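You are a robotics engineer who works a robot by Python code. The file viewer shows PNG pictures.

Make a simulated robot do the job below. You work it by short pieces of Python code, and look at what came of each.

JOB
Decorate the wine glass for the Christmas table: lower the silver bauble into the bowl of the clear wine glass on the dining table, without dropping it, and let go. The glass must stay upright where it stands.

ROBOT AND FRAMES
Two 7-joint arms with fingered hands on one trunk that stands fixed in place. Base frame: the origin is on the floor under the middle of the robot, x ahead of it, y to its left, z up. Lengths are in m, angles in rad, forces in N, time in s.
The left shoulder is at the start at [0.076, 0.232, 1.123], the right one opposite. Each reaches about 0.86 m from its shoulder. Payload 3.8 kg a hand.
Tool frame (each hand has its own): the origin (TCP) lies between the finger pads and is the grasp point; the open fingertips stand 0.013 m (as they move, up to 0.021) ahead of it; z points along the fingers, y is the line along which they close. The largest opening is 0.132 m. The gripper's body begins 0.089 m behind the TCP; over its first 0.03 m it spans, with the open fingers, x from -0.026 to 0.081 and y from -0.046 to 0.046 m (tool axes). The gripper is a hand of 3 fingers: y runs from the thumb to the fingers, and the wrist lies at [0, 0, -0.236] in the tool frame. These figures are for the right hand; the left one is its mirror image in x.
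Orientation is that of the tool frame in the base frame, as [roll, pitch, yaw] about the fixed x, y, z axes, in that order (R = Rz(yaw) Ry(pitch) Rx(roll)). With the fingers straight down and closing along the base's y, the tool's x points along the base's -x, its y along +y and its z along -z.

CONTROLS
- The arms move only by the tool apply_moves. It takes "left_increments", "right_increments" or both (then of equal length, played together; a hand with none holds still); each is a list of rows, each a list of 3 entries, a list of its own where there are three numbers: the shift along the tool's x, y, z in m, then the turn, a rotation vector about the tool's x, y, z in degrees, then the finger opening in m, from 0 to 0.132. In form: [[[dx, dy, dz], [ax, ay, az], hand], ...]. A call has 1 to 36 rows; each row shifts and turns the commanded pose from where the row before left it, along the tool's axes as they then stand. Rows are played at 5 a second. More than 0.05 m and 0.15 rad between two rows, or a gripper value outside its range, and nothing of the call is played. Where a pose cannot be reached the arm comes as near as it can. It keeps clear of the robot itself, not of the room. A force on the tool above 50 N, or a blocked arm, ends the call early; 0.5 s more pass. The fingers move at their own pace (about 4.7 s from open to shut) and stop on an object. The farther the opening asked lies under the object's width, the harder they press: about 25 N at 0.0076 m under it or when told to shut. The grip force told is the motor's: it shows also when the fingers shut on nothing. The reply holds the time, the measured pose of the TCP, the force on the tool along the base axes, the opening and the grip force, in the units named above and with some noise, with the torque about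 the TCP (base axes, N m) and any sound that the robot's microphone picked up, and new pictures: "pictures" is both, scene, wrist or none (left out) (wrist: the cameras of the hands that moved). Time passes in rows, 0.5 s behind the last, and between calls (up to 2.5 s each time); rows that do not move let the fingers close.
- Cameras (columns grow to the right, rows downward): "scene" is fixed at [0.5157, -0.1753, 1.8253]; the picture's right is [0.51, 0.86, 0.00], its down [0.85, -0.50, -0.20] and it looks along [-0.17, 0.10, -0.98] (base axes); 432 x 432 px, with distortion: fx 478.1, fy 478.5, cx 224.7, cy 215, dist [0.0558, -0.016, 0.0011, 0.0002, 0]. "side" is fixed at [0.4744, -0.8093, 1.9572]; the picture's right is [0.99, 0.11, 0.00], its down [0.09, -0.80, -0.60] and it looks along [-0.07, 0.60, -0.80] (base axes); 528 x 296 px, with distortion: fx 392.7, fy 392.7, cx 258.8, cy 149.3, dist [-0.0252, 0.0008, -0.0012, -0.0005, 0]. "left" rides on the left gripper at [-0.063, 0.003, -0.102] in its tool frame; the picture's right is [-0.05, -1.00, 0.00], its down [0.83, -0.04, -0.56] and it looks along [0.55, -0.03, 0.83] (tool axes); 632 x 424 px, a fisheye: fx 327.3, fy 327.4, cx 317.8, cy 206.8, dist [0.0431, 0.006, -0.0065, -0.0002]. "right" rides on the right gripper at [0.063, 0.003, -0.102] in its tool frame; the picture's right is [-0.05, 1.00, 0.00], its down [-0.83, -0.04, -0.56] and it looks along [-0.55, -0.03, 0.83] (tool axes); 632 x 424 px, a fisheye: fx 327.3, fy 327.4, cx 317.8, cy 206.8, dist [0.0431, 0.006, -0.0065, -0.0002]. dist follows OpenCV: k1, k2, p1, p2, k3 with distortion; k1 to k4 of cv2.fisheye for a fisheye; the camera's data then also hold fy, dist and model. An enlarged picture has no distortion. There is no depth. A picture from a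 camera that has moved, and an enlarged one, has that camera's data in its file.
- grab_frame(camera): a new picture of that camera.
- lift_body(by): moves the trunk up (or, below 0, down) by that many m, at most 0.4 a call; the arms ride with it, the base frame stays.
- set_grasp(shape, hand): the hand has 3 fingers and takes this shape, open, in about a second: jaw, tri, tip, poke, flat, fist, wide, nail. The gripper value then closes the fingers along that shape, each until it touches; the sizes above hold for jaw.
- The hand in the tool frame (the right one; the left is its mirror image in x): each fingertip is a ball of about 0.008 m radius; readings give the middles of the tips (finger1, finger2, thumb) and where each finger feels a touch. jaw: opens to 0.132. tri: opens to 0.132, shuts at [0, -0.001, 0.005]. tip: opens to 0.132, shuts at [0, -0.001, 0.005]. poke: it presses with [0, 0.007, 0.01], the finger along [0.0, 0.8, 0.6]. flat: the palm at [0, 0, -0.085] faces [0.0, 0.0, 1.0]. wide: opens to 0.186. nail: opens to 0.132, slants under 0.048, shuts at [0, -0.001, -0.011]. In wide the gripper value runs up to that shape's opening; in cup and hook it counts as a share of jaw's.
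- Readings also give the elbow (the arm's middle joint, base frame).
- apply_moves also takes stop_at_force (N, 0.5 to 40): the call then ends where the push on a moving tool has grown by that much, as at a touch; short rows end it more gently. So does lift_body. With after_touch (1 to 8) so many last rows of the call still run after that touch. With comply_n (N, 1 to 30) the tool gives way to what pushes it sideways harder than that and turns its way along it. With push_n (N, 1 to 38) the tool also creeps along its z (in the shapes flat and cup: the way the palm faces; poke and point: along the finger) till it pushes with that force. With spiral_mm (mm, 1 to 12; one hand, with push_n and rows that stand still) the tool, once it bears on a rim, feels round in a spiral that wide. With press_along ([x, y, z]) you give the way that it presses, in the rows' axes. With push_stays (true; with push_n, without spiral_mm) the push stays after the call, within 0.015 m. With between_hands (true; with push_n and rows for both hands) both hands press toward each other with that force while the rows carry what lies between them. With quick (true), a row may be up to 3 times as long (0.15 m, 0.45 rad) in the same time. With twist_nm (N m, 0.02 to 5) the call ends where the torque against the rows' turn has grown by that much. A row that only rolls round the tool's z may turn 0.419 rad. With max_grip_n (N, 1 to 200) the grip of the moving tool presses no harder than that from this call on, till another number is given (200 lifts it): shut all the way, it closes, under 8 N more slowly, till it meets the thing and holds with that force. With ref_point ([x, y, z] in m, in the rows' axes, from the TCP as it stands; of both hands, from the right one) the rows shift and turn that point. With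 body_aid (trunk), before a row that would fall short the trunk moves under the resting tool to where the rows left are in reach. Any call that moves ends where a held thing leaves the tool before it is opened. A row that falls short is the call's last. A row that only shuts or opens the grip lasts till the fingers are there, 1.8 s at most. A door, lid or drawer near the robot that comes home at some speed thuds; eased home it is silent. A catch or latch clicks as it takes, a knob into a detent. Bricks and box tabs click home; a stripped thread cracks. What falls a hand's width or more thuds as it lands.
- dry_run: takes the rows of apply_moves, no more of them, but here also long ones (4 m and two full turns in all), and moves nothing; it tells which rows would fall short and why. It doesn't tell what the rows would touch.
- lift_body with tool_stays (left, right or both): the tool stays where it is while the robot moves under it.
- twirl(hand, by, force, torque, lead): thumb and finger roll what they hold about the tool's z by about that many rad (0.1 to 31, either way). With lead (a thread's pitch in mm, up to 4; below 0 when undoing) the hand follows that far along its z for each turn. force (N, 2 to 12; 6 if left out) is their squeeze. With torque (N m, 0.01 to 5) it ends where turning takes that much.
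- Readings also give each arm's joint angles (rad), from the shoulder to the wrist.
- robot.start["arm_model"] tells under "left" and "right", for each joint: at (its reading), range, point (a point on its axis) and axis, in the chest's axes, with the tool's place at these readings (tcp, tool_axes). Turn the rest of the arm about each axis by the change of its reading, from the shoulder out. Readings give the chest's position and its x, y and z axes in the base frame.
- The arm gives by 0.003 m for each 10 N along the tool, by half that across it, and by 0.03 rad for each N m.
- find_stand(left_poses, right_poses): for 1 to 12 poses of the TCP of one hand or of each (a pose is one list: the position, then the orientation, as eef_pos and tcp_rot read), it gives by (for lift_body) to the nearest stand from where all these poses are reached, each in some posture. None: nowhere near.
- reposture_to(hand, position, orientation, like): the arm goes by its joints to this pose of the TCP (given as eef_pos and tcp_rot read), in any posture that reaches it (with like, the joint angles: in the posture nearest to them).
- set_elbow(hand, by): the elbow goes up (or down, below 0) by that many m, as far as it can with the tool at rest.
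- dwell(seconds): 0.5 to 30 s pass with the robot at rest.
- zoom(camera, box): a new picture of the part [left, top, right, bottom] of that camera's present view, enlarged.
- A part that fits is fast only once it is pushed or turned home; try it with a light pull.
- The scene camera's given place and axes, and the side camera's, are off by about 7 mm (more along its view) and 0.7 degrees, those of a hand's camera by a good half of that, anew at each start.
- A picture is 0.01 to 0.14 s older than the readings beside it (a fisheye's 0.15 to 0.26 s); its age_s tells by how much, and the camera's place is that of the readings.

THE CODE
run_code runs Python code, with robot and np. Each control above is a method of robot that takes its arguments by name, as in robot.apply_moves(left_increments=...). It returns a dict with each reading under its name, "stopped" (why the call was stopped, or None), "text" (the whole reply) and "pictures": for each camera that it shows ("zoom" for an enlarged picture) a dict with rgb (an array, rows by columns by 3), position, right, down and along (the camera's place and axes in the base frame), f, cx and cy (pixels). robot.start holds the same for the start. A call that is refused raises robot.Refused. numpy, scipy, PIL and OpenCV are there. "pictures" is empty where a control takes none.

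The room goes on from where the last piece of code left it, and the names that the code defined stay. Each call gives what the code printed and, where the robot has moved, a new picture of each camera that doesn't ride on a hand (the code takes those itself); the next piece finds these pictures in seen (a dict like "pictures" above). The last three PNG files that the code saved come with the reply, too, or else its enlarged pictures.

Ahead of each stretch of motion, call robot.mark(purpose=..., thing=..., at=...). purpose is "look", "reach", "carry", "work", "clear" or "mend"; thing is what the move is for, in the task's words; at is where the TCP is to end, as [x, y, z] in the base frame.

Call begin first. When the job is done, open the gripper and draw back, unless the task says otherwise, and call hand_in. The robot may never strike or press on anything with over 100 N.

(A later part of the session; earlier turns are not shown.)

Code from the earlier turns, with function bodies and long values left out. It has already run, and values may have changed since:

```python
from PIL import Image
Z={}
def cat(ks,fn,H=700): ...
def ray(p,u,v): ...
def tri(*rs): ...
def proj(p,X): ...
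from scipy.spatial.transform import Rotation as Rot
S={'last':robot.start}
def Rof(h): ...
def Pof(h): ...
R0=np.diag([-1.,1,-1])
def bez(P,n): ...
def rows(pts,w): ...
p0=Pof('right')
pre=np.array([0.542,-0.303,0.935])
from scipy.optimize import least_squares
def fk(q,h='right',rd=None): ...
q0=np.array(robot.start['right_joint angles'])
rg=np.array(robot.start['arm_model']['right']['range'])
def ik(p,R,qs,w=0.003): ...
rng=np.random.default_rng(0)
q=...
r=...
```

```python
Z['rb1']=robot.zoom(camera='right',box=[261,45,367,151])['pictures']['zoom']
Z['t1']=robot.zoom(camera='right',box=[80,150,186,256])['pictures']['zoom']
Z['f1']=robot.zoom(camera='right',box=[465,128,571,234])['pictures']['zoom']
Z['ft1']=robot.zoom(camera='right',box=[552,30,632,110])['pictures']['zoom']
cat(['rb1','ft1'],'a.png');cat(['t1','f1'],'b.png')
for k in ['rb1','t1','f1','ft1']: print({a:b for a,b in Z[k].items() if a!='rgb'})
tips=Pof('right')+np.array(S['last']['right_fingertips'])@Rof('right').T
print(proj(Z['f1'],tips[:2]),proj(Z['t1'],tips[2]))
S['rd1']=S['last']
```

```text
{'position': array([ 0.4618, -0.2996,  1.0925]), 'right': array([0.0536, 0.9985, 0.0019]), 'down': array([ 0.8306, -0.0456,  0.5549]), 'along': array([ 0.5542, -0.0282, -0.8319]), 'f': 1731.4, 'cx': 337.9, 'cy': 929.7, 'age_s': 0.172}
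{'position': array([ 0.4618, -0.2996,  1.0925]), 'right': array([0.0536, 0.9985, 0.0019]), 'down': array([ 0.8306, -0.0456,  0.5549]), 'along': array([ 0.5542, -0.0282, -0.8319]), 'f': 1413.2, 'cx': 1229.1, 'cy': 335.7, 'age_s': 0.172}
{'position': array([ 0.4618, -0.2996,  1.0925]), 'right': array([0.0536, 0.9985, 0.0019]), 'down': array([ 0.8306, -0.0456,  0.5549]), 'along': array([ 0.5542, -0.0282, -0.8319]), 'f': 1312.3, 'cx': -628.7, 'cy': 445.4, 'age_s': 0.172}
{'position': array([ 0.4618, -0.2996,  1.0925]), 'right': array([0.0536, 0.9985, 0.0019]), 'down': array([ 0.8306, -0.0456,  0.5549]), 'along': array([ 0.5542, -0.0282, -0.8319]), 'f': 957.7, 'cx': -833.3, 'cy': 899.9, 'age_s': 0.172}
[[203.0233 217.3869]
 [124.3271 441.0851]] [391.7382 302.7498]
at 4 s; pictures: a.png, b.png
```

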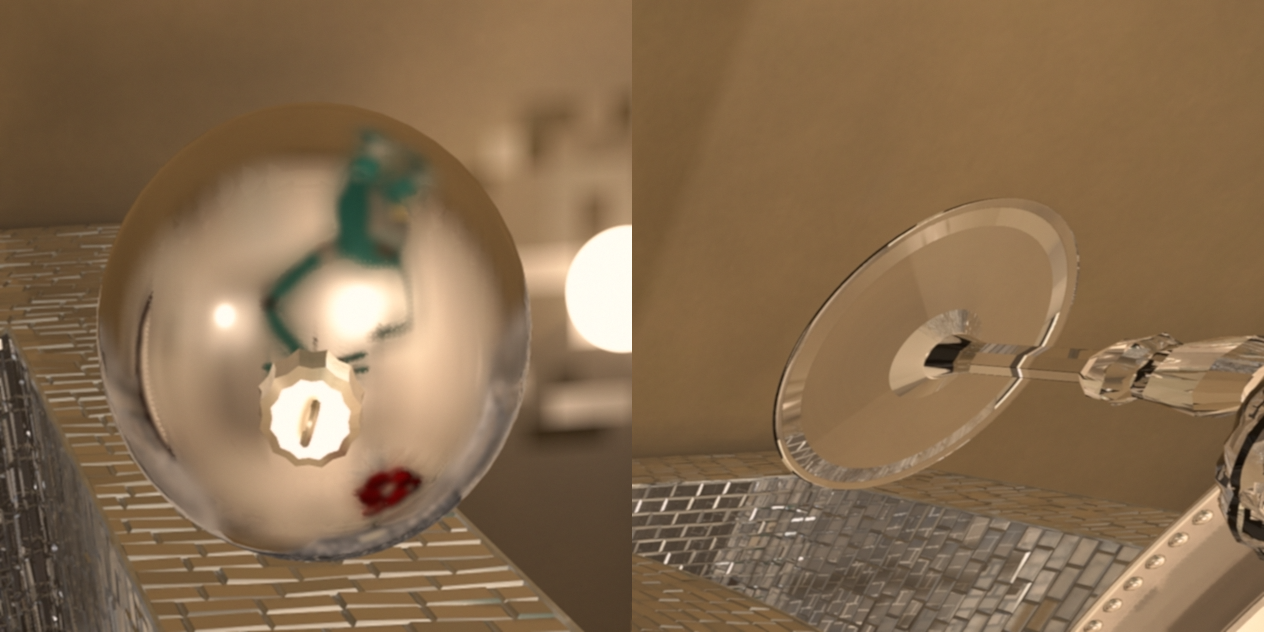

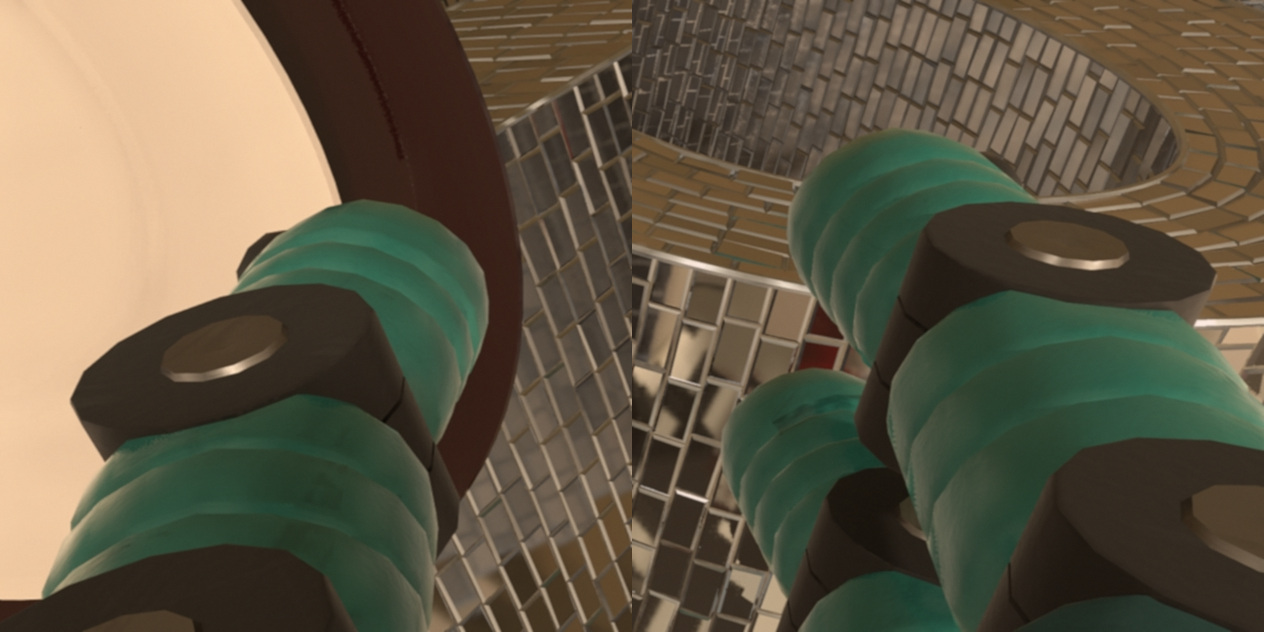

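```python
import cv2
from scipy.ndimage import map_coordinates,gaussian_filter
def dirs(k,uv):
    p=Z[k];uv=np.array(uv,float).reshape(-1,2)
    d=np.c_[(uv[:,0]-p['cx'])/p['f'],(uv[:,1]-p['cy'])/p['f'],np.ones(len(uv))]
    return d/np.linalg.norm(d,axis=1)[:,None]
def refine_ellipse(k,pts,w=5,n=90,dark=False):
    (cx,cy),(a,b),ang=cv2.fitEllipse(np.array(pts,np.float32))
    im=gaussian_filter(np.log(Z[k]['rgb'].astype(float)+15),(1,1,0))
    for it in range(2):
        t=np.linspace(0,2*np.pi,n,endpoint=False);th=np.radians(ang)
        M=np.array([[np.cos(th),-np.sin(th)],[np.sin(th),np.cos(th)]])
        P=np.c_[a/2*np.cos(t),b/2*np.sin(t)]@M.T+[cx,cy]
        N=np.c_[b*np.cos(t),a*np.sin(t)]@M.T;N/=np.linalg.norm(N,axis=1)[:,None]
        s=np.arange(-w,w+.01,.25);out=[]
        for p,nn in zip(P,N):
            Q=p+s[:,None]*nn
            if Q.min()<0 or Q[:,0].max()>im.shape[1]-1 or Q[:,1].max()>im.shape[0]-1: continue
            v=np.stack([map_coordinates(im[...,c],[Q[:,1],Q[:,0]],order=1) for c in range(3)],1)
            g=-v.sum(1) if dark else gaussian_filter(np.linalg.norm(np.gradient(v,axis=0),axis=1),2)
            out.append(Q[np.argmax(g)])
        out=np.array(out)
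        (cx,cy),(a,b),ang=cv2.fitEllipse(out.astype(np.float32));w=max(2,w/2)
    return out
def show(k,P,fn,sc=1):
    im=cv2.resize(Z[k]['rgb'],None,fx=sc,fy=sc,interpolation=cv2.INTER_CUBIC)
    for p in P: cv2.circle(im,tuple(np.round((np.array(p)+.5)*sc-.5).astype(int)),1,(255,0,0),-1)
    if fn: Image.fromarray(im).save(fn)
    return im
def circ(cx,cy,a,b): 
    t=np.linspace(0,6,9);return np.c_[cx+a*np.cos(t),cy+b*np.sin(t)]
SIL={'rb1':refine_ellipse('rb1',circ(315,331.5,216.5,229.5),4),'rb':refine_ellipse('rb',circ(298.5,318,107,107),3),
     'sb':refine_ellipse('sb',circ(211,217,101,105),3),'db':refine_ellipse('db',circ(270,147.5,66,66.5),2)}
CAM={'rb1':'h','rb':'h','rg':'h','t1':'h','f1':'h','ft1':'h','sb':'s','sg':'s','sc':'s','db':'d','dg':'d','dg2':'d','db2':'d'}
CAP={'rb1':(310,421),'rb':(288,388),'sc':(369/2-.25,469/2-.25),'db2':(110+497/3-.33,271/3-.33)}
TIP=[('t1',tips[2],[(368,199),(410,207),(445,226),(470,249),(484,272),(488,305),(484,335),(330,210)]),
     ('f1',tips[0],np.array([(900,128),(860,135),(825,157),(800,185),(789,215),(791,250),(930,132)])-[632,0]),
     ('f1',tips[1],np.array([(805,369),(770,380),(740,400),(723,430),(724,470),(835,372)])-[632,0])]
RIM={'sg':np.array([(240,74),(116,200),(364,200),(240,323),(153,110),(328,111),(328,286),(152,286)]),
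     'dg2':np.array([(415,53),(222,200),(616,205),(425,354),(280,95),(555,100),(560,308),(280,309)])/3+[130-.33,-.33]}
FOOT={'ft1':np.array([(1000,198),(1060,218),(1080,260),(1055,335),(940,455),(840,489),(790,470),(773,420),(805,330),(890,243)])-[632,0],
      'sg':np.array([(61,262),(87,324),(148,350),(87,199),(190,340)]),
      'dg2':np.array([(203,720),(511,725),(358,851),(250,815),(466,815),(250,630),(466,632)])/3+[130-.33,-.33]}
def cam(k,x):
    i='hsd'.index(CAM[k]);e=x[6*i:6*i+6];p=Z[k]
    R=np.c_[p['right'],p['down'],p['along']]
    return p['position']+R@e[:3],R@Rot.from_rotvec(e[3:]).as_matrix()
def res(x,verbose=False):
    B=x[18:21];rb=x[21];C=x[22:25];G=x[25:28];rgl=x[28];rf=x[29];rt=x[30]
    out={'prior':np.r_[x[:3]/.0025,x[3:6]/.005,x[6:9]/[.005,.005,.009],x[9:12]/.009,x[12:15]/[.005,.005,.009],x[15:18]/.009,(rt-.008)/.0005,(C-B)[:2]/.002]}
    for k,P in SIL.items():
        o,R=cam(k,x);d=dirs(k,P)@R.T;sg=.0003+.0012*np.linalg.norm(B-o)*(CAM[k]=='h')
        e=np.linalg.norm(np.cross(B-o,d),axis=1)-rb
        out['sil'+k]=np.r_[(e-e.mean())/sg*np.sqrt(2/len(P)),e.mean()/(.00005+.0003*np.linalg.norm(B-o))]
    for k,P in CAP.items():
        o,R=cam(k,x);d=dirs(k,P)@R.T;sg=.0003+.0012*np.linalg.norm(B-o)*(CAM[k]=='h')
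        out['cap'+k]=np.cross(C-o,d[0])/sg
    for i,(k,T,P) in enumerate(TIP):
        o,R=cam(k,x);d=dirs(k,P)@R.T
        out['tip%d'%i]=(np.linalg.norm(np.cross(T-o,d),axis=1)-rt)/.0005*np.sqrt(3/len(P))
    for nm,D,z,r_ in [('rim',RIM,G[2],rgl),('foot',FOOT,B[2]-rb+.0015,rf)]:
        for k,P in D.items():
            o,R=cam(k,x);d=dirs(k,P)@R.T;X=o+d*((z-o[2])/d[:,2])[:,None]
            sg=.0005+.0012*np.linalg.norm(X[0]-o)*(CAM[k]=='h')
            out[nm+k]=(np.linalg.norm(X[:,:2]-G[:2],axis=1)-r_)/sg*np.sqrt(3/len(P))
    if verbose: print({k:round(float(np.linalg.norm(v)),2) for k,v in out.items()})
    return np.concatenate(list(out.values()))
x=np.r_[np.zeros(18),.541,-.302,.815,.0346,.541,-.302,.856,.505,.024,.97,.0407,.035,.008]
def solve():
    global x
    s=least_squares(res,x,x_scale=.001);x=s.x;res(x,True)
    sd=np.sqrt(np.diag(np.linalg.inv(s.jac.T@s.jac)))
    print('cams',x[:18].reshape(3,6));print('ball',x[18:22],sd[18:22]);print('cap',x[22:25],sd[22:25]);print('rim',x[25:29],sd[25:29],x[29:])
solve()
show('rb1',SIL['rb1'],'a.png');
```

```text
{'prior': 3.47, 'silrb1': 0.87, 'silrb': 0.92, 'silsb': 2.05, 'sildb': 3.44, 'caprb1': 0.23, 'caprb': 0.37, 'capsc': 0.14, 'capdb2': 0.1, 'tip0': 1.76, 'tip1': 1.03, 'tip2': 1.13, 'rimsg': 2.06, 'rimdg2': 1.97, 'footft1': 0.85, 'footsg': 2.43, 'footdg2': 2.49}
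cams [[-0.0025 -0.      0.0045  0.0023  0.0006 -0.0065]
 [-0.0041  0.0017  0.01    0.0035 -0.0063  0.0076]
 [ 0.0017  0.0012 -0.0045 -0.0117 -0.0039 -0.0011]]
ball [ 0.5383 -0.31    0.8061  0.0343] [0.0008 0.0007 0.0021 0.0002]
cap [ 0.5386 -0.3099  0.8477] [0.0008 0.0007 0.0021]
rim [0.5008 0.0173 0.9658 0.0411] [0.0012 0.0022 0.002  0.0003] [0.0362 0.0078]
at 4 s; pictures: a.png
```

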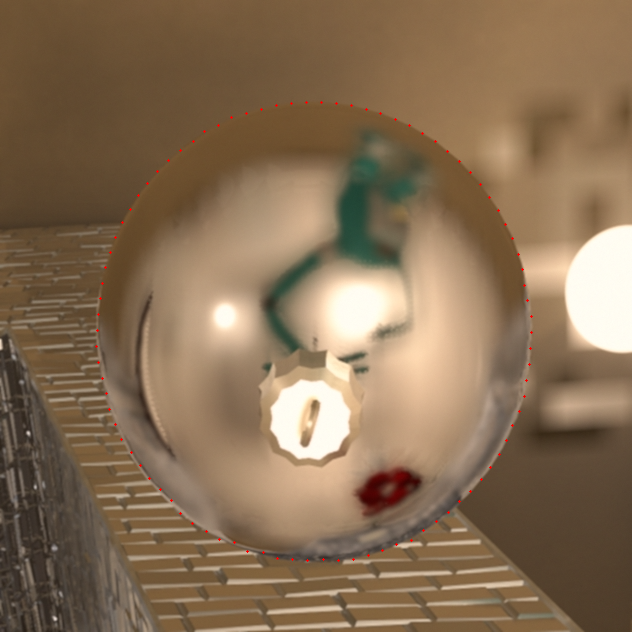

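```python
cmd=np.array([0.525,-0.303,0.99])
tgt=np.array([0.5385,-0.3125,0.882])
robot.mark(purpose='reach',thing='silver bauble',at=[0.5385,-0.3125,0.852])
n=17
r=robot.apply_moves(right_increments=rows(bez([cmd,[0.5385,-0.3125,0.94],tgt],n),0.026),left_increments=rows(bez([Pof('left'),[0.31,0.25,1.17]],n),0.132),pictures='wrist')
cmd=tgt;S['last']=r;print(r['text'])
Z['r2']=robot.grab_frame(camera='right')['pictures']['right']
Image.fromarray(Z['r2']['rgb']).save('a.png')
```

```text
clock: 7.6
left_eef_pos: [0.309, 0.2502, 1.1704]
left_tcp_rot: [3.141, 0.001, -3.14]
left_force: [-0.4, 0.7, 0.7]
left_torque: [0.02, -0.02, 0.0]
left_width: 0.132
left_gripper_force: 0.0
left_shape: jaw
left_fingertips: [[-0.0119, 0.0739, 0.005], [0.0118, 0.0737, 0.0047], [-0.0004, -0.0754, 0.0043]]
left_joint angles: [2.426, 1.585, -1.091, 2.072, -0.768, 1.998, -0.318]
left_elbow: [0.2052, 0.4923, 1.2665]
right_eef_pos: [0.5381, -0.3134, 0.8816]
right_tcp_rot: [3.141, -0.001, 3.139]
right_force: [-1.6, -0.2, 0.0]
right_torque: [0.0, -0.01, 0.04]
right_width: 0.0258
right_gripper_force: 0.0
right_shape: jaw
right_fingertips: [[0.0122, 0.0215, 0.0052], [-0.0123, 0.021, 0.0049], [0.0004, -0.022, 0.0031]]
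right_joint angles: [1.784, 1.354, -1.374, 1.637, -1.438, 1.445, 2.253]
right_elbow: [0.2912, -0.4754, 1.1547]
left joints allow a turn about the tool's z of: [2.618, -3.316]
right joints allow a turn about the tool's z of: [0.698, -5.236]
trunk travel left (down, up): [-0.404, 0.077]
chest position: [0.033, 0.0009, 1.106]
chest axes: [[0.9185, 0.0, -0.3954], [0.0, 1.0, 0.0], [0.3954, 0.0, 0.9185]]
at 8 s; pictures: scene, side, a.png
```

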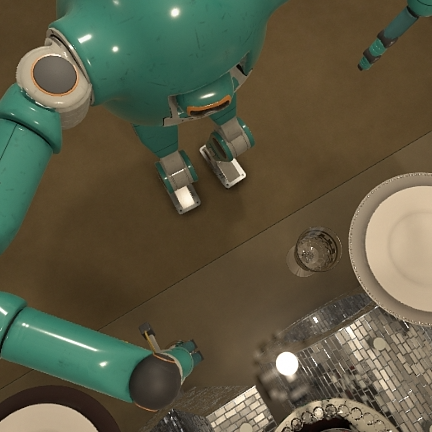

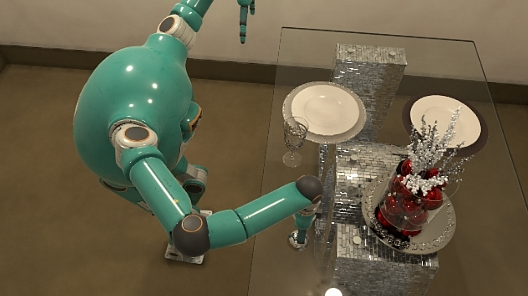

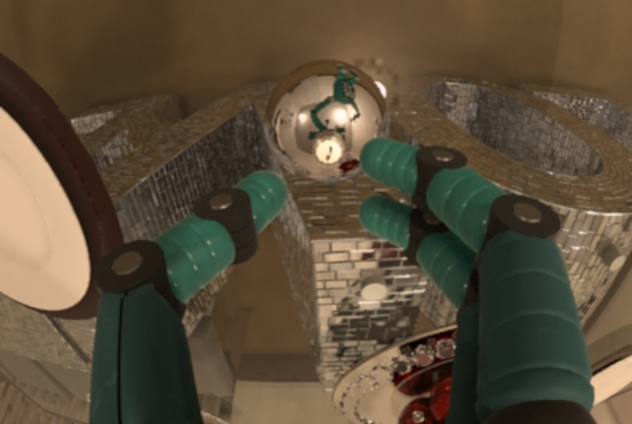

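```python
S['rd2']=S['last']
Z['rb2']=robot.zoom(camera='right',box=[255,48,400,193])['pictures']['zoom']
Z['t2']=robot.zoom(camera='right',box=[200,90,470,290])['pictures']['zoom']
cat(['rb2','t2'],'a.png')
CAM['rb2']=CAM['t2']='h'
def pj(k,X):
    o,R=cam(k,x);d=(np.array(X)-o)@R;p=Z[k]
    return np.array([p['cx']+p['f']*d[...,0]/d[...,2],p['cy']+p['f']*d[...,1]/d[...,2]]).T
tips2=Pof('right')+np.array(S['last']['right_fingertips'])@Rof('right').T
print(pj('t2',tips2),pj('rb2',x[22:25]),pj('rb2',x[18:21]))
for k in ['rb2','t2']: print({a:b for a,b in Z[k].items() if a!='rgb'})
```

```text
[[410.5556 242.6319]
 [399.3606 368.5507]
 [151.6252 322.1572]] [320.0818 477.7915] [311.0501 350.5242]
{'position': array([ 0.4758, -0.3091,  0.9846]), 'right': array([ 0.0545,  0.9985, -0.0005]), 'down': array([ 0.8312, -0.0451,  0.5542]), 'along': array([ 0.5533, -0.0306, -0.8324]), 'f': 1291.8, 'cx': 272.8, 'cy': 686.1, 'age_s': 0.186}
{'position': array([ 0.4758, -0.3091,  0.9846]), 'right': array([ 0.0545,  0.9985, -0.0005]), 'down': array([ 0.8312, -0.0451,  0.5542]), 'along': array([ 0.5533, -0.0306, -0.8324]), 'f': 697.5, 'cx': 271.3, 'cy': 357.6, 'age_s': 0.186}
at 8 s; pictures: a.png
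```

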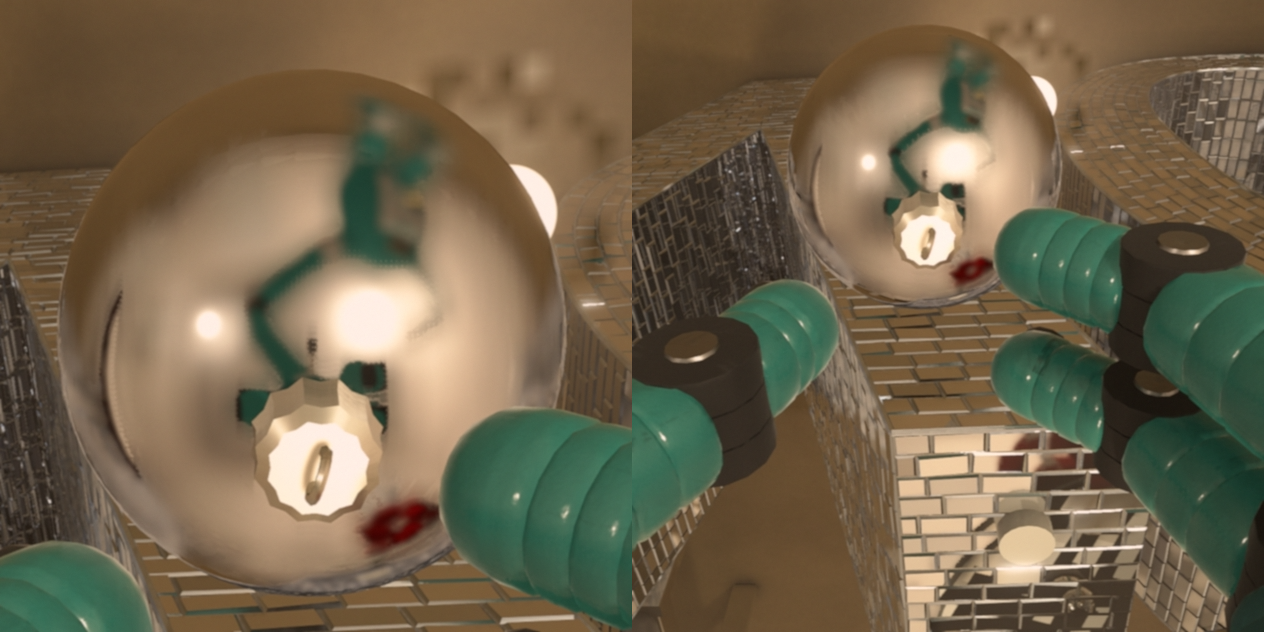

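```python
P=refine_ellipse('rb2',[(315,68),(60,325),(566,330),(310,595),(135,140),(490,140),(135,520),(400,577),(80,225),(548,232)],5)
P=P[~((P[:,0]>430)&(P[:,1]>395))]
SIL['rb2']=P;CAP['rb2']=(319,470)
TIP+= [('t2',tips2[0],np.array([(1040,208),(1015,215),(999,234),(994,255),(1000,277),(1012,294)])-[632,0]),
       ('t2',tips2[1],np.array([(1035,331),(1010,338),(996,355),(992,373),(998,394)])-[632,0]),
       ('t2',tips2[2],np.array([(795,279),(818,285),(834,303),(839,325),(833,348),(775,282)])-[632,0])]
solve()
print('cap in tool',(x[22:25]-Pof('right'))@Rof('right'))
# bowl profile from side picture outlines
o,R=cam('dg2',x);G=x[25:28]
for uv in [(225,250),(228,300),(230,350),(231,400),(236,445),(243,480),(265,515),(300,545),(600,275),(585,330),(572,385),(560,440),(545,485),(515,522),(480,548)]:
    d=(dirs('dg2',np.array(uv)/3+[130-.33,-.33])@R.T)[0]
    t=((G-o)[:2]@d[:2])/(d[:2]@d[:2]);X=o+t*d
    print(uv,'depth %.4f r %.4f'%(G[2]-X[2],np.linalg.norm((X-G)[:2])))
show('rb2',P,'a.png');
```

```text
{'prior': 3.66, 'silrb1': 1.02, 'silrb': 1.05, 'silsb': 2.06, 'sildb': 3.45, 'silrb2': 0.78, 'caprb1': 0.63, 'caprb': 0.63, 'capsc': 0.21, 'capdb2': 0.19, 'caprb2': 0.51, 'tip0': 3.44, 'tip1': 1.42, 'tip2': 0.88, 'tip3': 3.32, 'tip4': 1.79, 'tip5': 1.77, 'rimsg': 2.06, 'rimdg2': 1.96, 'footft1': 0.86, 'footsg': 2.45, 'footdg2': 2.48}
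cams [[-0.0031 -0.0007  0.0046  0.0038  0.0008 -0.0057]
 [-0.0048  0.001   0.0107  0.0035 -0.0065  0.0092]
 [ 0.0001  0.0015 -0.0044 -0.0118 -0.0035  0.0005]]
ball [ 0.5368 -0.3106  0.806   0.0343] [0.0006 0.0004 0.0014 0.0002]
cap [ 0.5371 -0.3105  0.8474] [0.0006 0.0004 0.0014]
rim [0.4998 0.0166 0.9657 0.041 ] [0.0011 0.0017 0.0016 0.0003] [0.0362 0.0082]
cap in tool [0.001  0.0029 0.0342]
(225, 250) depth 0.0210 r 0.0395
(228, 300) depth 0.0380 r 0.0380
(230, 350) depth 0.0553 r 0.0368
(231, 400) depth 0.0731 r 0.0357
(236, 445) depth 0.0893 r 0.0338
(243, 480) depth 0.1021 r 0.0316
(265, 515) depth 0.1147 r 0.0260
(300, 545) depth 0.1251 r 0.0175
(600, 275) depth 0.0155 r 0.0401
(585, 330) depth 0.0347 r 0.0387
(572, 385) depth 0.0541 r 0.0378
(560, 440) depth 0.0740 r 0.0370
(545, 485) depth 0.0910 r 0.0352
(515, 522) depth 0.1064 r 0.0298
(480, 548) depth 0.1181 r 0.0229
at 8 s; pictures: a.png
```

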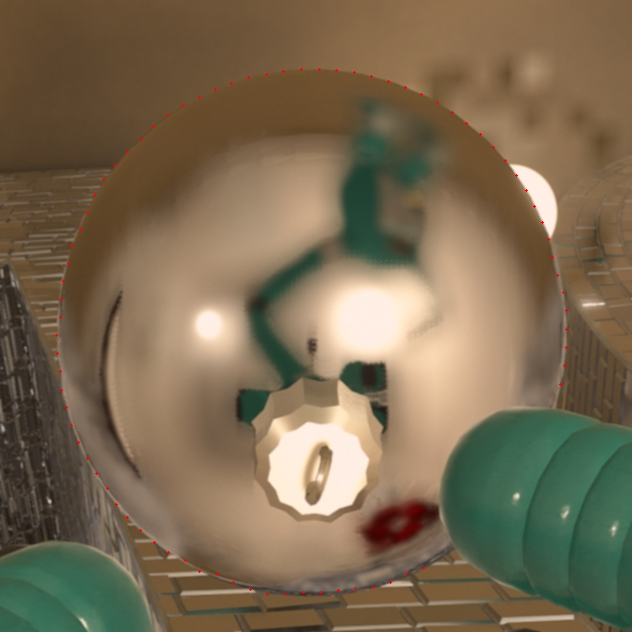

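```python
CAM['r2']='h';CAM['r1']='h'
def fdirs(k,uv):
    p=Z[k];K=np.array([[p['f'],0,p['cx']],[0,p['fy'],p['cy']],[0,0,1]])
    u=cv2.fisheye.undistortPoints(np.array(uv,float).reshape(-1,1,2),K,np.array(p['dist'])).reshape(-1,2)
    d=np.c_[u,np.ones(len(u))];return d/np.linalg.norm(d,axis=1)[:,None]
def intool(k,uv,xp,rd):
    o,R=cam(k,x);Rt=Rot.from_euler('xyz',rd['right_tcp_rot']).as_matrix()
    d=((fdirs if 'model' in Z[k] else dirs)(k,uv)@R.T)[0]@Rt;o=(o-rd['right_eef_pos'])@Rt
    return o+d*(xp-o[0])/d[0]
for uv,xp in [((442,155),.0215),((529,213),.022),((221,201),.010),((126,264),.011)]: print(intool('r2',uv,xp,S['rd2']))
for uv,xp in [((417,155),.021),((467,157),.021),((494,212),.0215),((560,220),.0215)]: print('  edge',intool('r2',uv,xp,S['rd2']))
for uv,xp in [((540,163),.0215),((578,224),.022),((113,209),.010),((94,274),.011)]: print(intool('r1',uv,xp,S['rd1']))
# cap sizes
o,R=cam('rb2',x)
for uv in [(277,470),(361,470),(266,478),(372,478),(254,440),(384,440)]:
    d=(dirs('rb2',uv)@R.T)[0];C=x[22:25]
    n_=np.cross(d,[0,0,1]);print(uv,abs((C-o)@n_)/np.linalg.norm(n_))
for uv,rr_ in [((320,425),.0052),((320,405),.0070),((320,379),.0078),((318,521),.0063)]:
    d=(dirs('rb2',uv)@R.T)[0];t=((C-o)[:2]@d[:2])/(d[:2]@d[:2])-np.sign(470-uv[1])*rr_/np.linalg.norm(d[:2]);print(uv,(o+t*d)[2]-x[20])
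```

```text
[ 0.0215  0.0351 -0.0146]
[ 0.022   0.0461 -0.046 ]
[ 0.01   -0.0312 -0.017 ]
[ 0.011  -0.0494 -0.0463]
  edge [ 0.021   0.0278 -0.0133]
  edge [ 0.021   0.0431 -0.015 ]
  edge [ 0.0215  0.0378 -0.0442]
  edge [ 0.0215  0.0536 -0.0486]
[ 0.0215  0.068  -0.0169]
[ 0.022   0.0585 -0.0491]
[ 0.01   -0.0721 -0.0163]
[ 0.011  -0.0594 -0.0484]
(277, 470) 0.004753980899800611
(361, 470) 0.004562671053660333
(266, 478) 0.0059645422451602694
(372, 478) 0.005628631676732036
(254, 440) 0.007442906614576509
(384, 440) 0.007605019387283324
(320, 425) 0.04054302083976391
(320, 405) 0.03928561412044018
(320, 379) 0.03345023830512461
(318, 521) 0.04071212893025733
at 8 s; pictures: none, as the robot has not moved
```

```python
def go(pts,w,**kw):
    global cmd
    pts=np.array(pts,float)
    r=robot.apply_moves(right_increments=rows(pts,w),**kw)
    cmd=pts[-1].copy();S['last']=r
    print('stopped:',r['stopped']);print('\n'.join(l for l in r['text'].split('\n') if not l.startswith(('left','chest','trunk'))))
    return r
tgt=cmd+[-0.001,0.0,-0.028]
go(bez([cmd,tgt],6),0.017)
S['rd3']=S['last']
Z['rb3']=robot.zoom(camera='right',box=[235,65,425,255])['pictures']['zoom'];CAM['rb3']='h'
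Image.fromarray(Z['rb3']['rgb']).save('a.png')
tips3=Pof('right')+np.array(S['last']['right_fingertips'])@Rof('right').T
print(pj('rb3',tips3),pj('rb3',x[22:25]),pj('rb3',x[18:21]))
```

```text
stopped: None
clock: 9.2
right_eef_pos: [0.5369, -0.3129, 0.8541]
right_tcp_rot: [3.141, -0.001, 3.139]
right_force: [0.4, 0.0, 0.3]
right_torque: [0.02, -0.02, 0.02]
right_width: 0.0169
right_gripper_force: 0.1
right_shape: jaw
right_fingertips: [[0.0123, 0.0165, 0.0051], [-0.0124, 0.0162, 0.0051], [-0.0005, -0.0172, 0.0041]]
right_joint angles: [1.737, 1.339, -1.386, 1.639, -1.47, 1.393, 2.26]
right_elbow: [0.294, -0.4774, 1.1404]
right joints allow a turn about the tool's z of: [0.698, -5.236]
[[444.5929 333.1648]
 [432.8588 512.1219]
 [157.7564 446.1571]] [321.2398 426.31  ] [309.8562 289.2257]
at 9 s; pictures: scene, side, a.png
```

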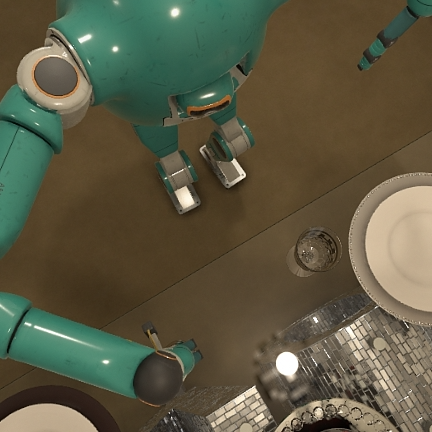

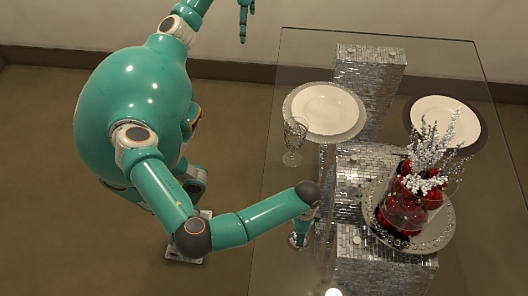

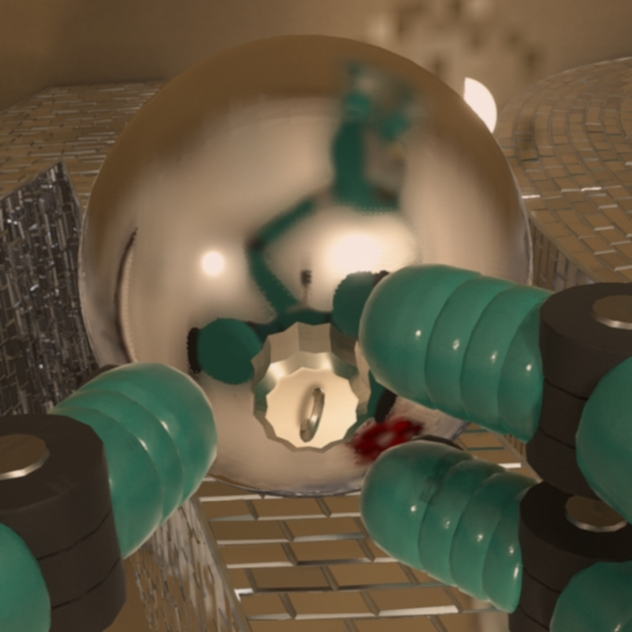

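```python
P=refine_ellipse('rb3',[(308,34),(79,280),(532,265),(305,496),(150,95),(470,102),(230,481),(97,365),(520,190),(95,180)],5)
P=P[~((P[:,0]>355)&(P[:,1]>275))&~((P[:,0]<210)&(P[:,1]>362))]
SIL['rb3']=P;CAP['rb3']=(312,408)
TIP+= [('rb3',tips3[0],[(425,265),(392,273),(370,295),(359,328),(365,365),(382,387)]),
       ('rb3',tips3[1],[(420,443),(385,453),(367,475),(361,503),(368,535)]),
       ('rb3',tips3[2],[(145,362),(180,371),(205,395),(217,435),(210,465),(115,367)])]
solve()
def refl(k,T,B,rb):
    o,R=cam(k,x);n=(o-B)/np.linalg.norm(o-B)
    def f(a):
        m=np.r_[a,1];m/=np.linalg.norm(m);X=B+rb*m
        h=(o-X)/np.linalg.norm(o-X)+(T-X)/np.linalg.norm(T-X)
        return h/np.linalg.norm(h)-m
    a=least_squares(f,(T-B)[:2]/(T-B)[2]).x;m=np.r_[a,1];m/=np.linalg.norm(m)
    return pj(k,B+rb*m)
for T in tips3: print(refl('rb3',T,x[18:21],x[21]),T-x[18:21],np.linalg.norm(T-x[18:21]))
def ballfit(k,P,rb):
    o,R=cam(k,x);d=dirs(k,P)@R.T
    return least_squares(lambda B:np.linalg.norm(np.cross(B-o,d),axis=1)-rb,o+0.16*d.mean(0)).x
B3=ballfit('rb3',P,x[21]);print(B3,(B3-Pof('right'))@Rof('right'))
for T in tips3: print(refl('rb3',T,B3,x[21]),T-B3,np.linalg.norm(T-B3))
show('rb3',P,'a.png');
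```

```text
{'prior': 4.31, 'silrb1': 1.99, 'silrb': 1.4, 'silsb': 2.2, 'sildb': 3.54, 'silrb2': 2.32, 'silrb3': 2.45, 'caprb1': 1.65, 'caprb': 0.93, 'capsc': 0.35, 'capdb2': 0.29, 'caprb2': 2.09, 'caprb3': 1.89, 'tip0': 1.82, 'tip1': 1.03, 'tip2': 1.13, 'tip3': 4.09, 'tip4': 3.27, 'tip5': 2.71, 'tip6': 2.58, 'tip7': 1.98, 'tip8': 3.95, 'rimsg': 2.07, 'rimdg2': 1.96, 'footft1': 0.95, 'footsg': 2.42, 'footdg2': 2.49}
cams [[-0.0024  0.0001  0.005   0.0084 -0.0012 -0.0095]
 [-0.0049  0.0006  0.0104  0.0038 -0.0071  0.0081]
 [ 0.0001  0.001  -0.0058 -0.0126 -0.0044 -0.0002]]
ball [ 0.536  -0.3109  0.8044  0.0345] [0.0005 0.0003 0.0012 0.0002]
cap [ 0.5365 -0.3107  0.8461] [0.0005 0.0003 0.0012]
rim [0.4986 0.0169 0.9645 0.0411] [0.0011 0.0016 0.0015 0.0003] [0.0362 0.0083]
[370.2357 304.3585] [-0.0114  0.0146  0.0446] 0.048313653784181565
[369.2896 398.8393] [0.0133 0.0142 0.0446] 0.04869173086309277
[232.8642 358.3644] [ 0.0014 -0.0192  0.0456] 0.049501159878045375
[ 0.5355 -0.3114  0.8038] [0.0014 0.0015 0.0503]
[367.1999 301.5124] [-0.0108  0.015   0.0452] 0.04888304771737047
[366.0205 393.4414] [0.0139 0.0146 0.0452] 0.04950390804677367
[232.2626 354.9567] [ 0.0019 -0.0187  0.0462] 0.04988916195136151
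at 9 s; pictures: a.png
```

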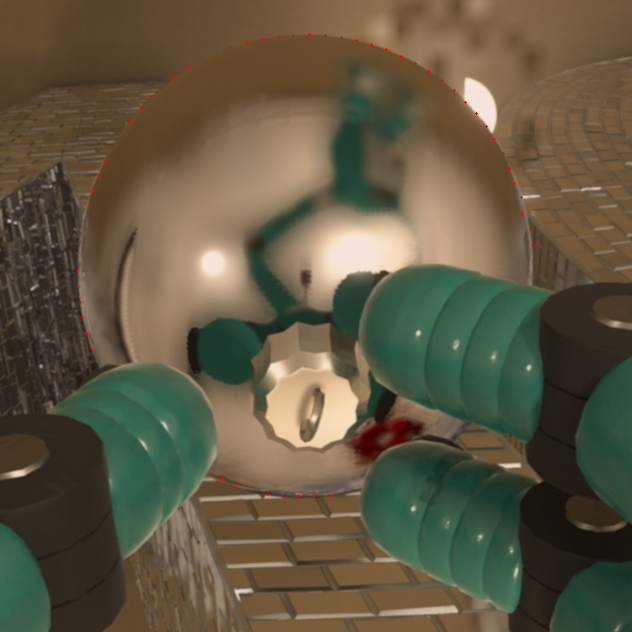

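```python
tgt=cmd+[-0.0008,-0.0008,-0.006]
robot.mark(purpose='reach',thing='silver bauble',at=list(map(float,tgt)))
r=go(bez([cmd,tgt],5),0.017,stop_at_force=3.5)
if not r['stopped']:
    r=go([cmd]*4,0.0,max_grip_n=6)
Z['rb4']=robot.zoom(camera='right',box=[235,65,425,255])['pictures']['zoom'];CAM['rb4']='h'
Image.fromarray(Z['rb4']['rgb']).save('a.png')
```

```text
stopped: stopped in row 5 (right hand): the force on the tool changed by as much as was asked; the commanded pose now lies on the row's line, as far along as the tool got
clock: 10.9
right_eef_pos: [0.5368, -0.313, 0.849]
right_tcp_rot: [3.139, -0.001, 3.139]
right_force: [0.4, -0.9, 0.8]
right_torque: [-0.01, 0.02, 0.0]
right_width: 0.017
right_gripper_force: 0.0
right_shape: jaw
right_fingertips: [[0.0123, 0.0165, 0.0051], [-0.0124, 0.0162, 0.0051], [-0.0005, -0.0172, 0.0041]]
right_touch: [[0.0068, 0.0141, 0.0141], -, -]
right_joint angles: [1.73, 1.337, -1.386, 1.639, -1.473, 1.386, 2.262]
right_elbow: [0.2935, -0.4749, 1.1373]
right joints allow a turn about the tool's z of: [0.698, -5.236]
stopped in row 5 (right hand): the force on the tool changed by as much as was asked; the commanded pose now lies on the row's line, as far along as the tool got
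at 11 s; pictures: scene, side, a.png
```

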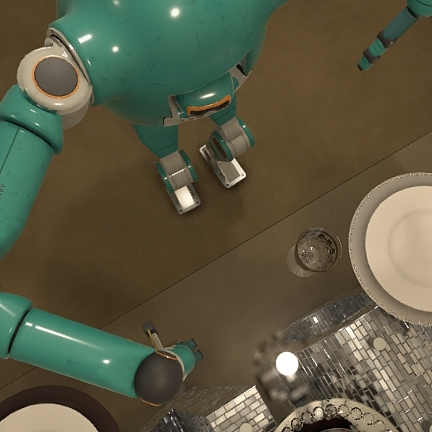

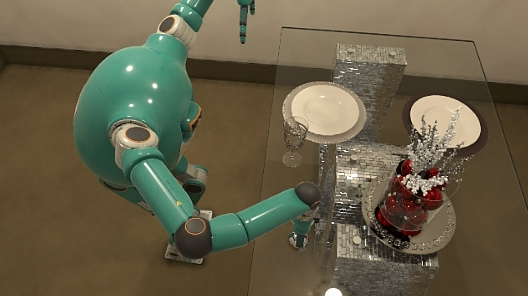

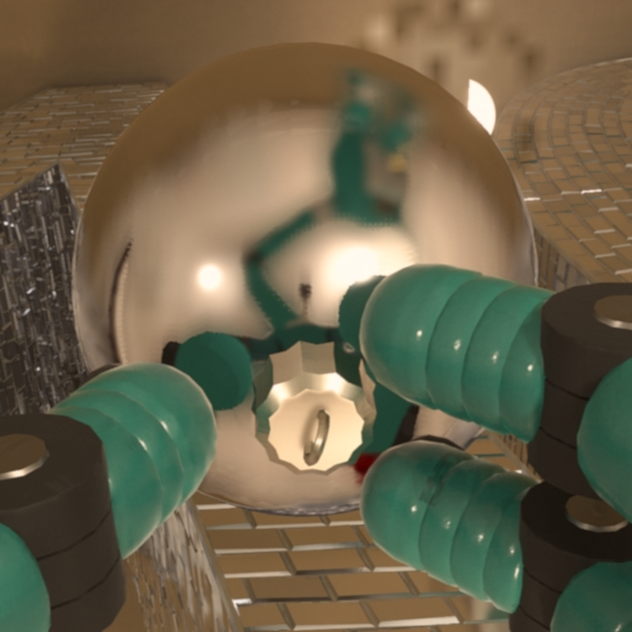

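```python
cmd=np.array([0.5368,-0.313,0.8488])
r=go([cmd]*3,0.0,max_grip_n=6)
Z['rb5']=robot.zoom(camera='right',box=[235,65,425,255])['pictures']['zoom'];CAM['rb5']='h'
cat(['rb4','rb5'],'a.png')
```

```text
stopped: None
clock: 12.7
right_eef_pos: [0.5371, -0.3135, 0.8509]
right_tcp_rot: [3.139, -0.001, 3.139]
right_force: [0.9, 0.5, 2.7]
right_mean force: [-0.01, 0.56, 2.81]
right_torque: [0.03, 0.01, -0.01]
right_width: 0.0048
right_gripper_force: 6.0
right_shape: jaw
right_fingertips: [[0.0123, 0.0081, 0.0045], [-0.0126, 0.0062, 0.0046], [0.0004, -0.0138, 0.0038]]
right_touch: [[0.0068, 0.0061, 0.0087], [-0.0068, 0.0046, 0.0059], [0.0, -0.0059, 0.0054]]
right_joint angles: [1.73, 1.339, -1.384, 1.641, -1.471, 1.388, 2.26]
right_elbow: [0.2913, -0.4772, 1.1408]
right joints allow a turn about the tool's z of: [0.698, -5.236]
at 13 s; pictures: scene, side, a.png
```

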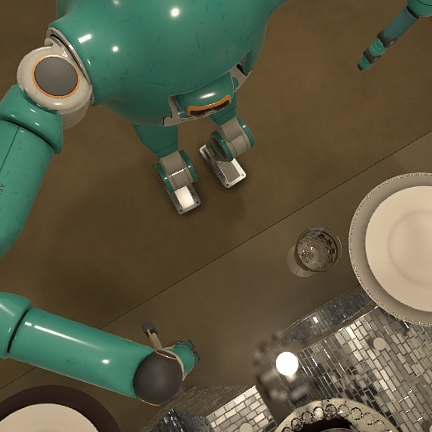

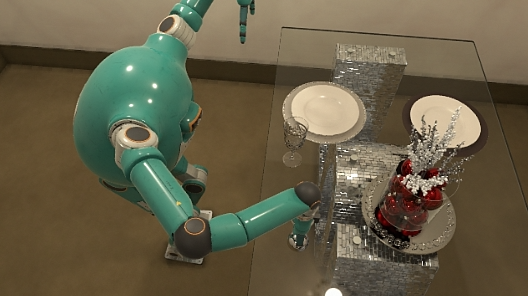

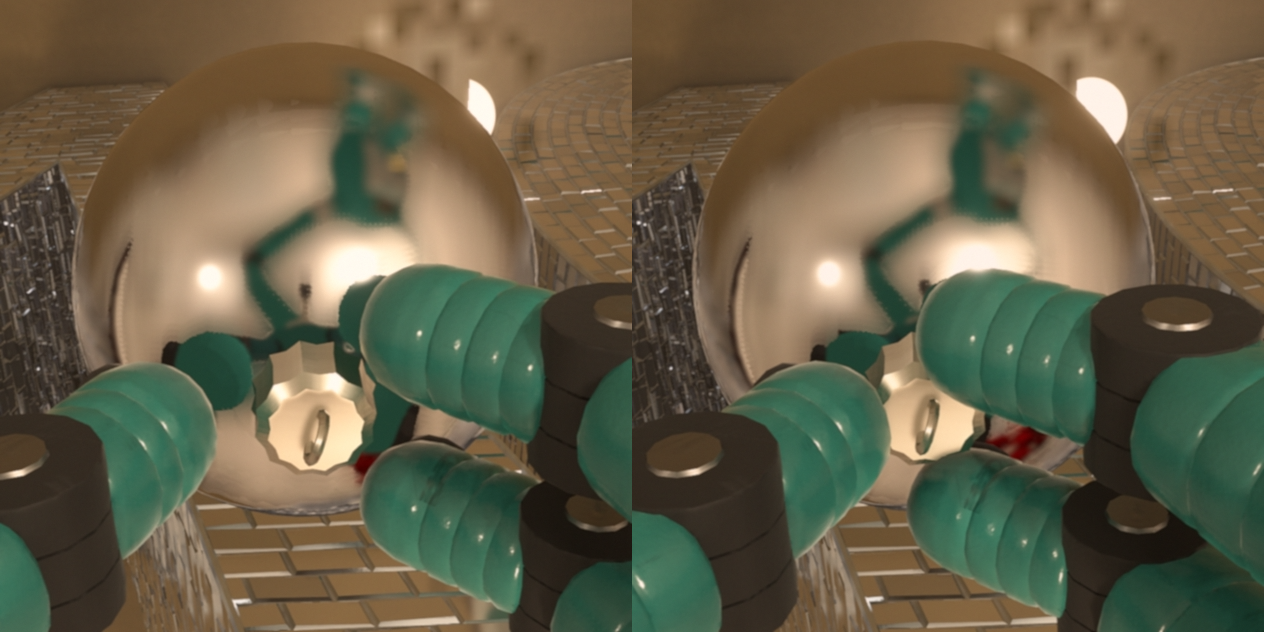

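```python
robot.mark(purpose='carry',thing='silver bauble',at=[0.499,0.017,0.96])
r=go(bez([cmd,cmd+[0,0,0.018]],5),0.0)
S['rd6']=S['last']
Z['rb6']=robot.zoom(camera='right',box=[235,65,425,255])['pictures']['zoom'];CAM['rb6']='h'
cat(['rb5','rb6'],'a.png')
```

```text
stopped: None
clock: 14.0
right_eef_pos: [0.5375, -0.3126, 0.8671]
right_tcp_rot: [3.141, -0.001, 3.139]
right_force: [0.4, -0.7, -0.5]
right_torque: [0.01, 0.01, -0.02]
right_width: 0.0038
right_gripper_force: 6.1
right_shape: jaw
right_fingertips: [[0.0123, 0.0081, 0.0045], [-0.0117, 0.0041, 0.0041], [-0.0003, -0.0122, 0.0035]]
right_touch: [[0.0074, 0.0049, 0.0063], [-0.0056, 0.0042, 0.0059], [0.0013, -0.0046, 0.0053]]
right_joint angles: [1.754, 1.349, -1.37, 1.644, -1.457, 1.422, 2.26]
right_elbow: [0.2924, -0.4802, 1.1446]
right joints allow a turn about the tool's z of: [0.698, -5.236]
at 14 s; pictures: scene, side, a.png
```

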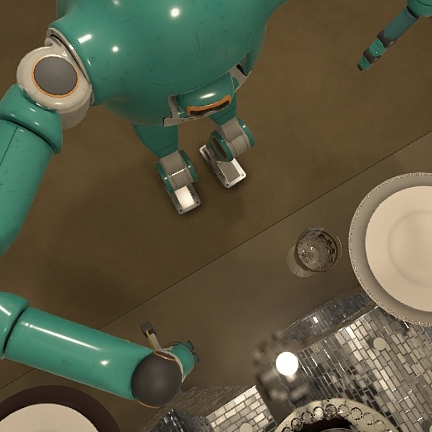

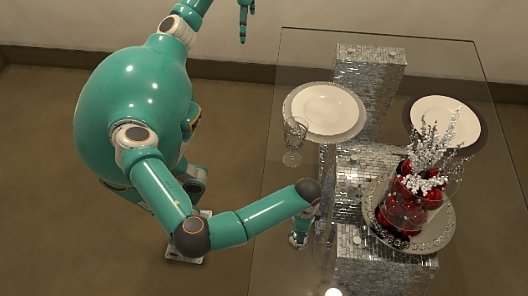

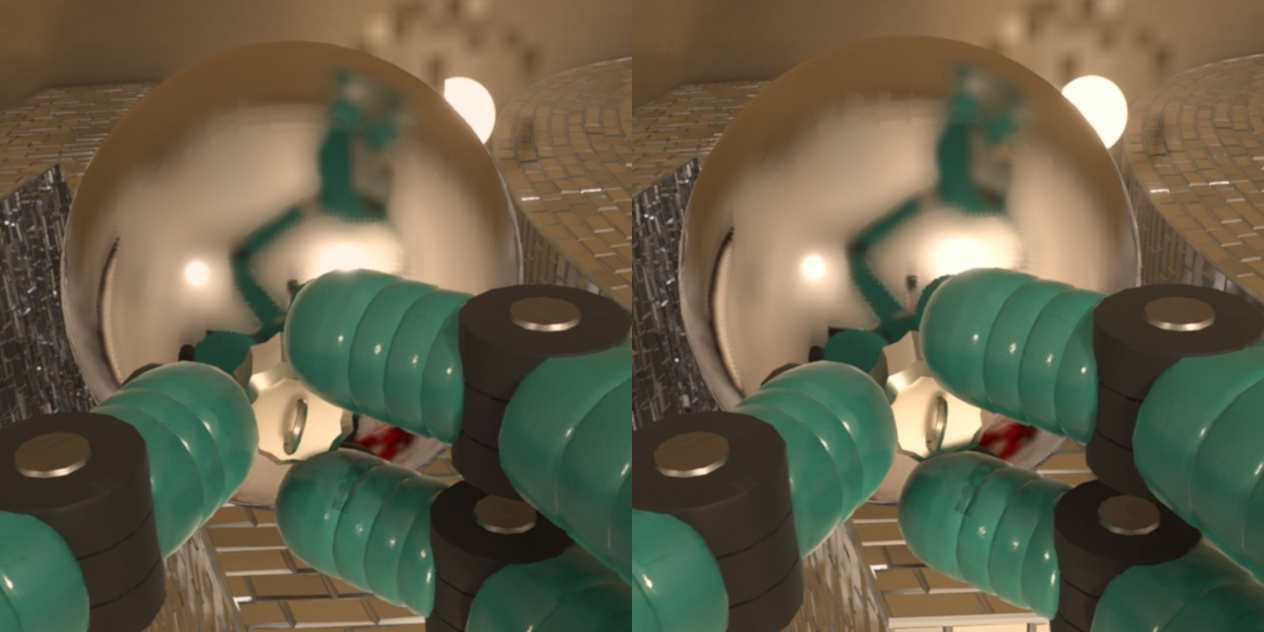

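```python
def ball_tool(k,rd,c=(280,268),ab=(229,232)):
    P=refine_ellipse(k,circ(*c,*ab),7,n=160)
    P=P[(P[:,1]<275)|((P[:,0]<120)&(P[:,1]<385))]
    for it in range(3):
        B=ballfit(k,P,x[21]);o,R=cam(k,x);e=np.linalg.norm(np.cross(B-o,dirs(k,P)@R.T),axis=1)-x[21]
        P=P[abs(e)<2*e.std()]
    o,R=cam(k,x)
    return (B-rd['right_eef_pos'])@Rot.from_euler('xyz',rd['right_tcp_rot']).as_matrix(),(B-o)@R,e.std(),len(P)
print(ball_tool('rb6',S['rd6']))
r=robot.dwell(seconds=2);S['last']=r;print('\n'.join(l for l in r['text'].split('\n') if l.startswith(('right','clock'))))
Z['rb7']=robot.zoom(camera='right',box=[235,65,425,255])['pictures']['zoom'];CAM['rb7']='h'
print(ball_tool('rb7',r))
cat(['rb6','rb7'],'a.png')
```

```text
(array([ 0.0027, -0.0017,  0.0447]), array([ 0.0006, -0.0298,  0.1529]), np.float64(6.043677443114916e-05), 77)
clock: 16.0
right_eef_pos: [0.5375, -0.3126, 0.8669]
right_tcp_rot: [3.141, -0.001, 3.139]
right_force: [0.0, -0.7, -0.5]
right_mean force: [-0.06, 0.2, -0.16]
right_torque: [0.0, 0.04, -0.02]
right_width: 0.0032
right_gripper_force: 6.2
right_shape: jaw
right_fingertips: [[0.0123, 0.0081, 0.0045], [-0.0118, 0.0054, 0.0038], [-0.0003, -0.0122, 0.0035]]
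right_touch: [[0.0071, 0.0045, 0.0054], [-0.0052, 0.0039, 0.0049], [0.0014, -0.005, 0.0056]]
right_joint angles: [1.754, 1.347, -1.37, 1.644, -1.457, 1.421, 2.26]
right_elbow: [0.2924, -0.4802, 1.1446]
(array([ 0.0023, -0.0026,  0.0479]), array([-0.0003, -0.0312,  0.1557]), np.float64(0.0001969319927988157), 83)
at 16 s; pictures: scene, side, a.png
```

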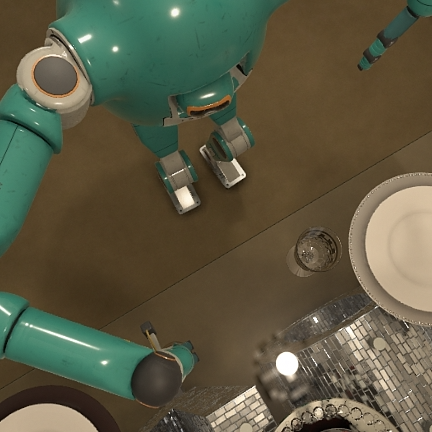

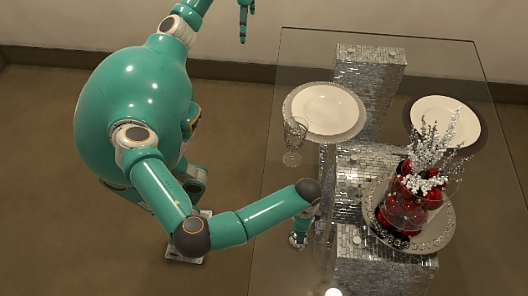

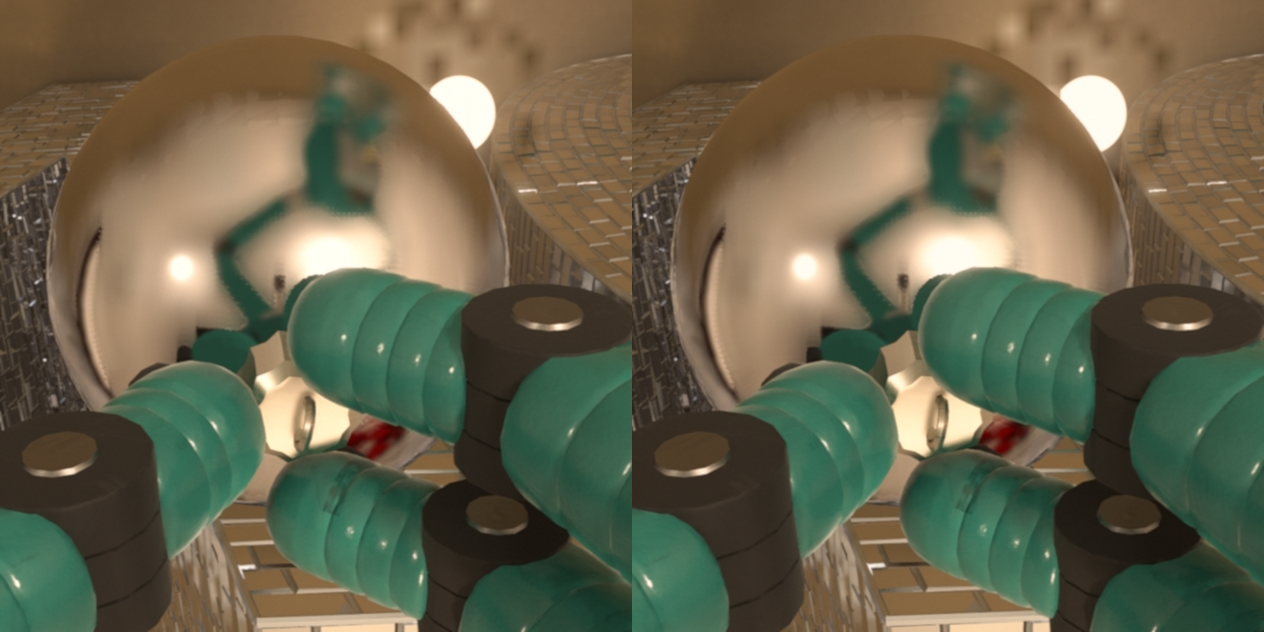

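```python
print(ball_tool('rb5',S['rd6'],(293,273),(230,233)))
print(ball_tool('rb6',S['rd6']))
print(ball_tool('rb7',r,(272,267),(229,232)))
r=robot.dwell(seconds=2);S['last']=r;print('\n'.join(l for l in r['text'].split('\n') if l.startswith(('right','clock'))))
Z['rb8']=robot.zoom(camera='right',box=[235,65,425,255])['pictures']['zoom'];CAM['rb8']='h'
print(ball_tool('rb8',r,(270,267),(229,232)))
def spot(k):
    g=Z[k]['rgb'][240:300,130:225].astype(float).min(2);m=g>215
    yy,xx=np.nonzero(m);return xx.mean()+130,yy.mean()+240
for k in ['rb4','rb5','rb6','rb7','rb8']: print(k,spot(k))
cat(['rb7','rb8'],'a.png')
```

```text
(array([ 0.0017, -0.0007,  0.0612]), array([ 0.0026, -0.029 ,  0.153 ]), np.float64(6.411328537586218e-05), 73)
(array([ 0.0027, -0.0017,  0.0447]), array([ 0.0006, -0.0298,  0.1529]), np.float64(6.043677443114916e-05), 77)
(array([ 0.0027, -0.0029,  0.0448]), array([-0.0006, -0.0299,  0.153 ]), np.float64(7.431375219985265e-05), 77)
clock: 18.0
right_eef_pos: [0.5375, -0.3127, 0.8669]
right_tcp_rot: [3.141, -0.001, 3.139]
right_force: [0.2, -0.8, -0.6]
right_mean force: [-0.2, -0.21, 0.05]
right_torque: [0.01, 0.03, -0.02]
right_width: 0.0032
right_gripper_force: 5.7
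right_shape: jaw
right_fingertips: [[0.0123, 0.0081, 0.0045], [-0.0118, 0.0054, 0.0038], [-0.0003, -0.0122, 0.0035]]
right_touch: [[0.0072, 0.0039, 0.0059], [-0.0045, 0.0042, 0.0066], [0.0012, -0.0047, 0.0047]]
right_joint angles: [1.754, 1.347, -1.37, 1.644, -1.457, 1.421, 2.26]
right_elbow: [0.2924, -0.4802, 1.1446]
(array([ 0.0027, -0.0028,  0.0449]), array([-0.0006, -0.0299,  0.153 ]), np.float64(7.192626285172215e-05), 74)
rb4 (np.float64(209.73165137614677), np.float64(277.4403669724771))
rb5 (np.float64(196.77044854881268), np.float64(273.5065963060686))
rb6 (np.float64(181.26548672566372), np.float64(268.03982300884957))
rb7 (np.float64(172.5854214123007), np.float64(267.05694760820046))
rb8 (np.float64(172.77120315581854), np.float64(267.3786982248521))
at 18 s; pictures: scene, side, a.png
```

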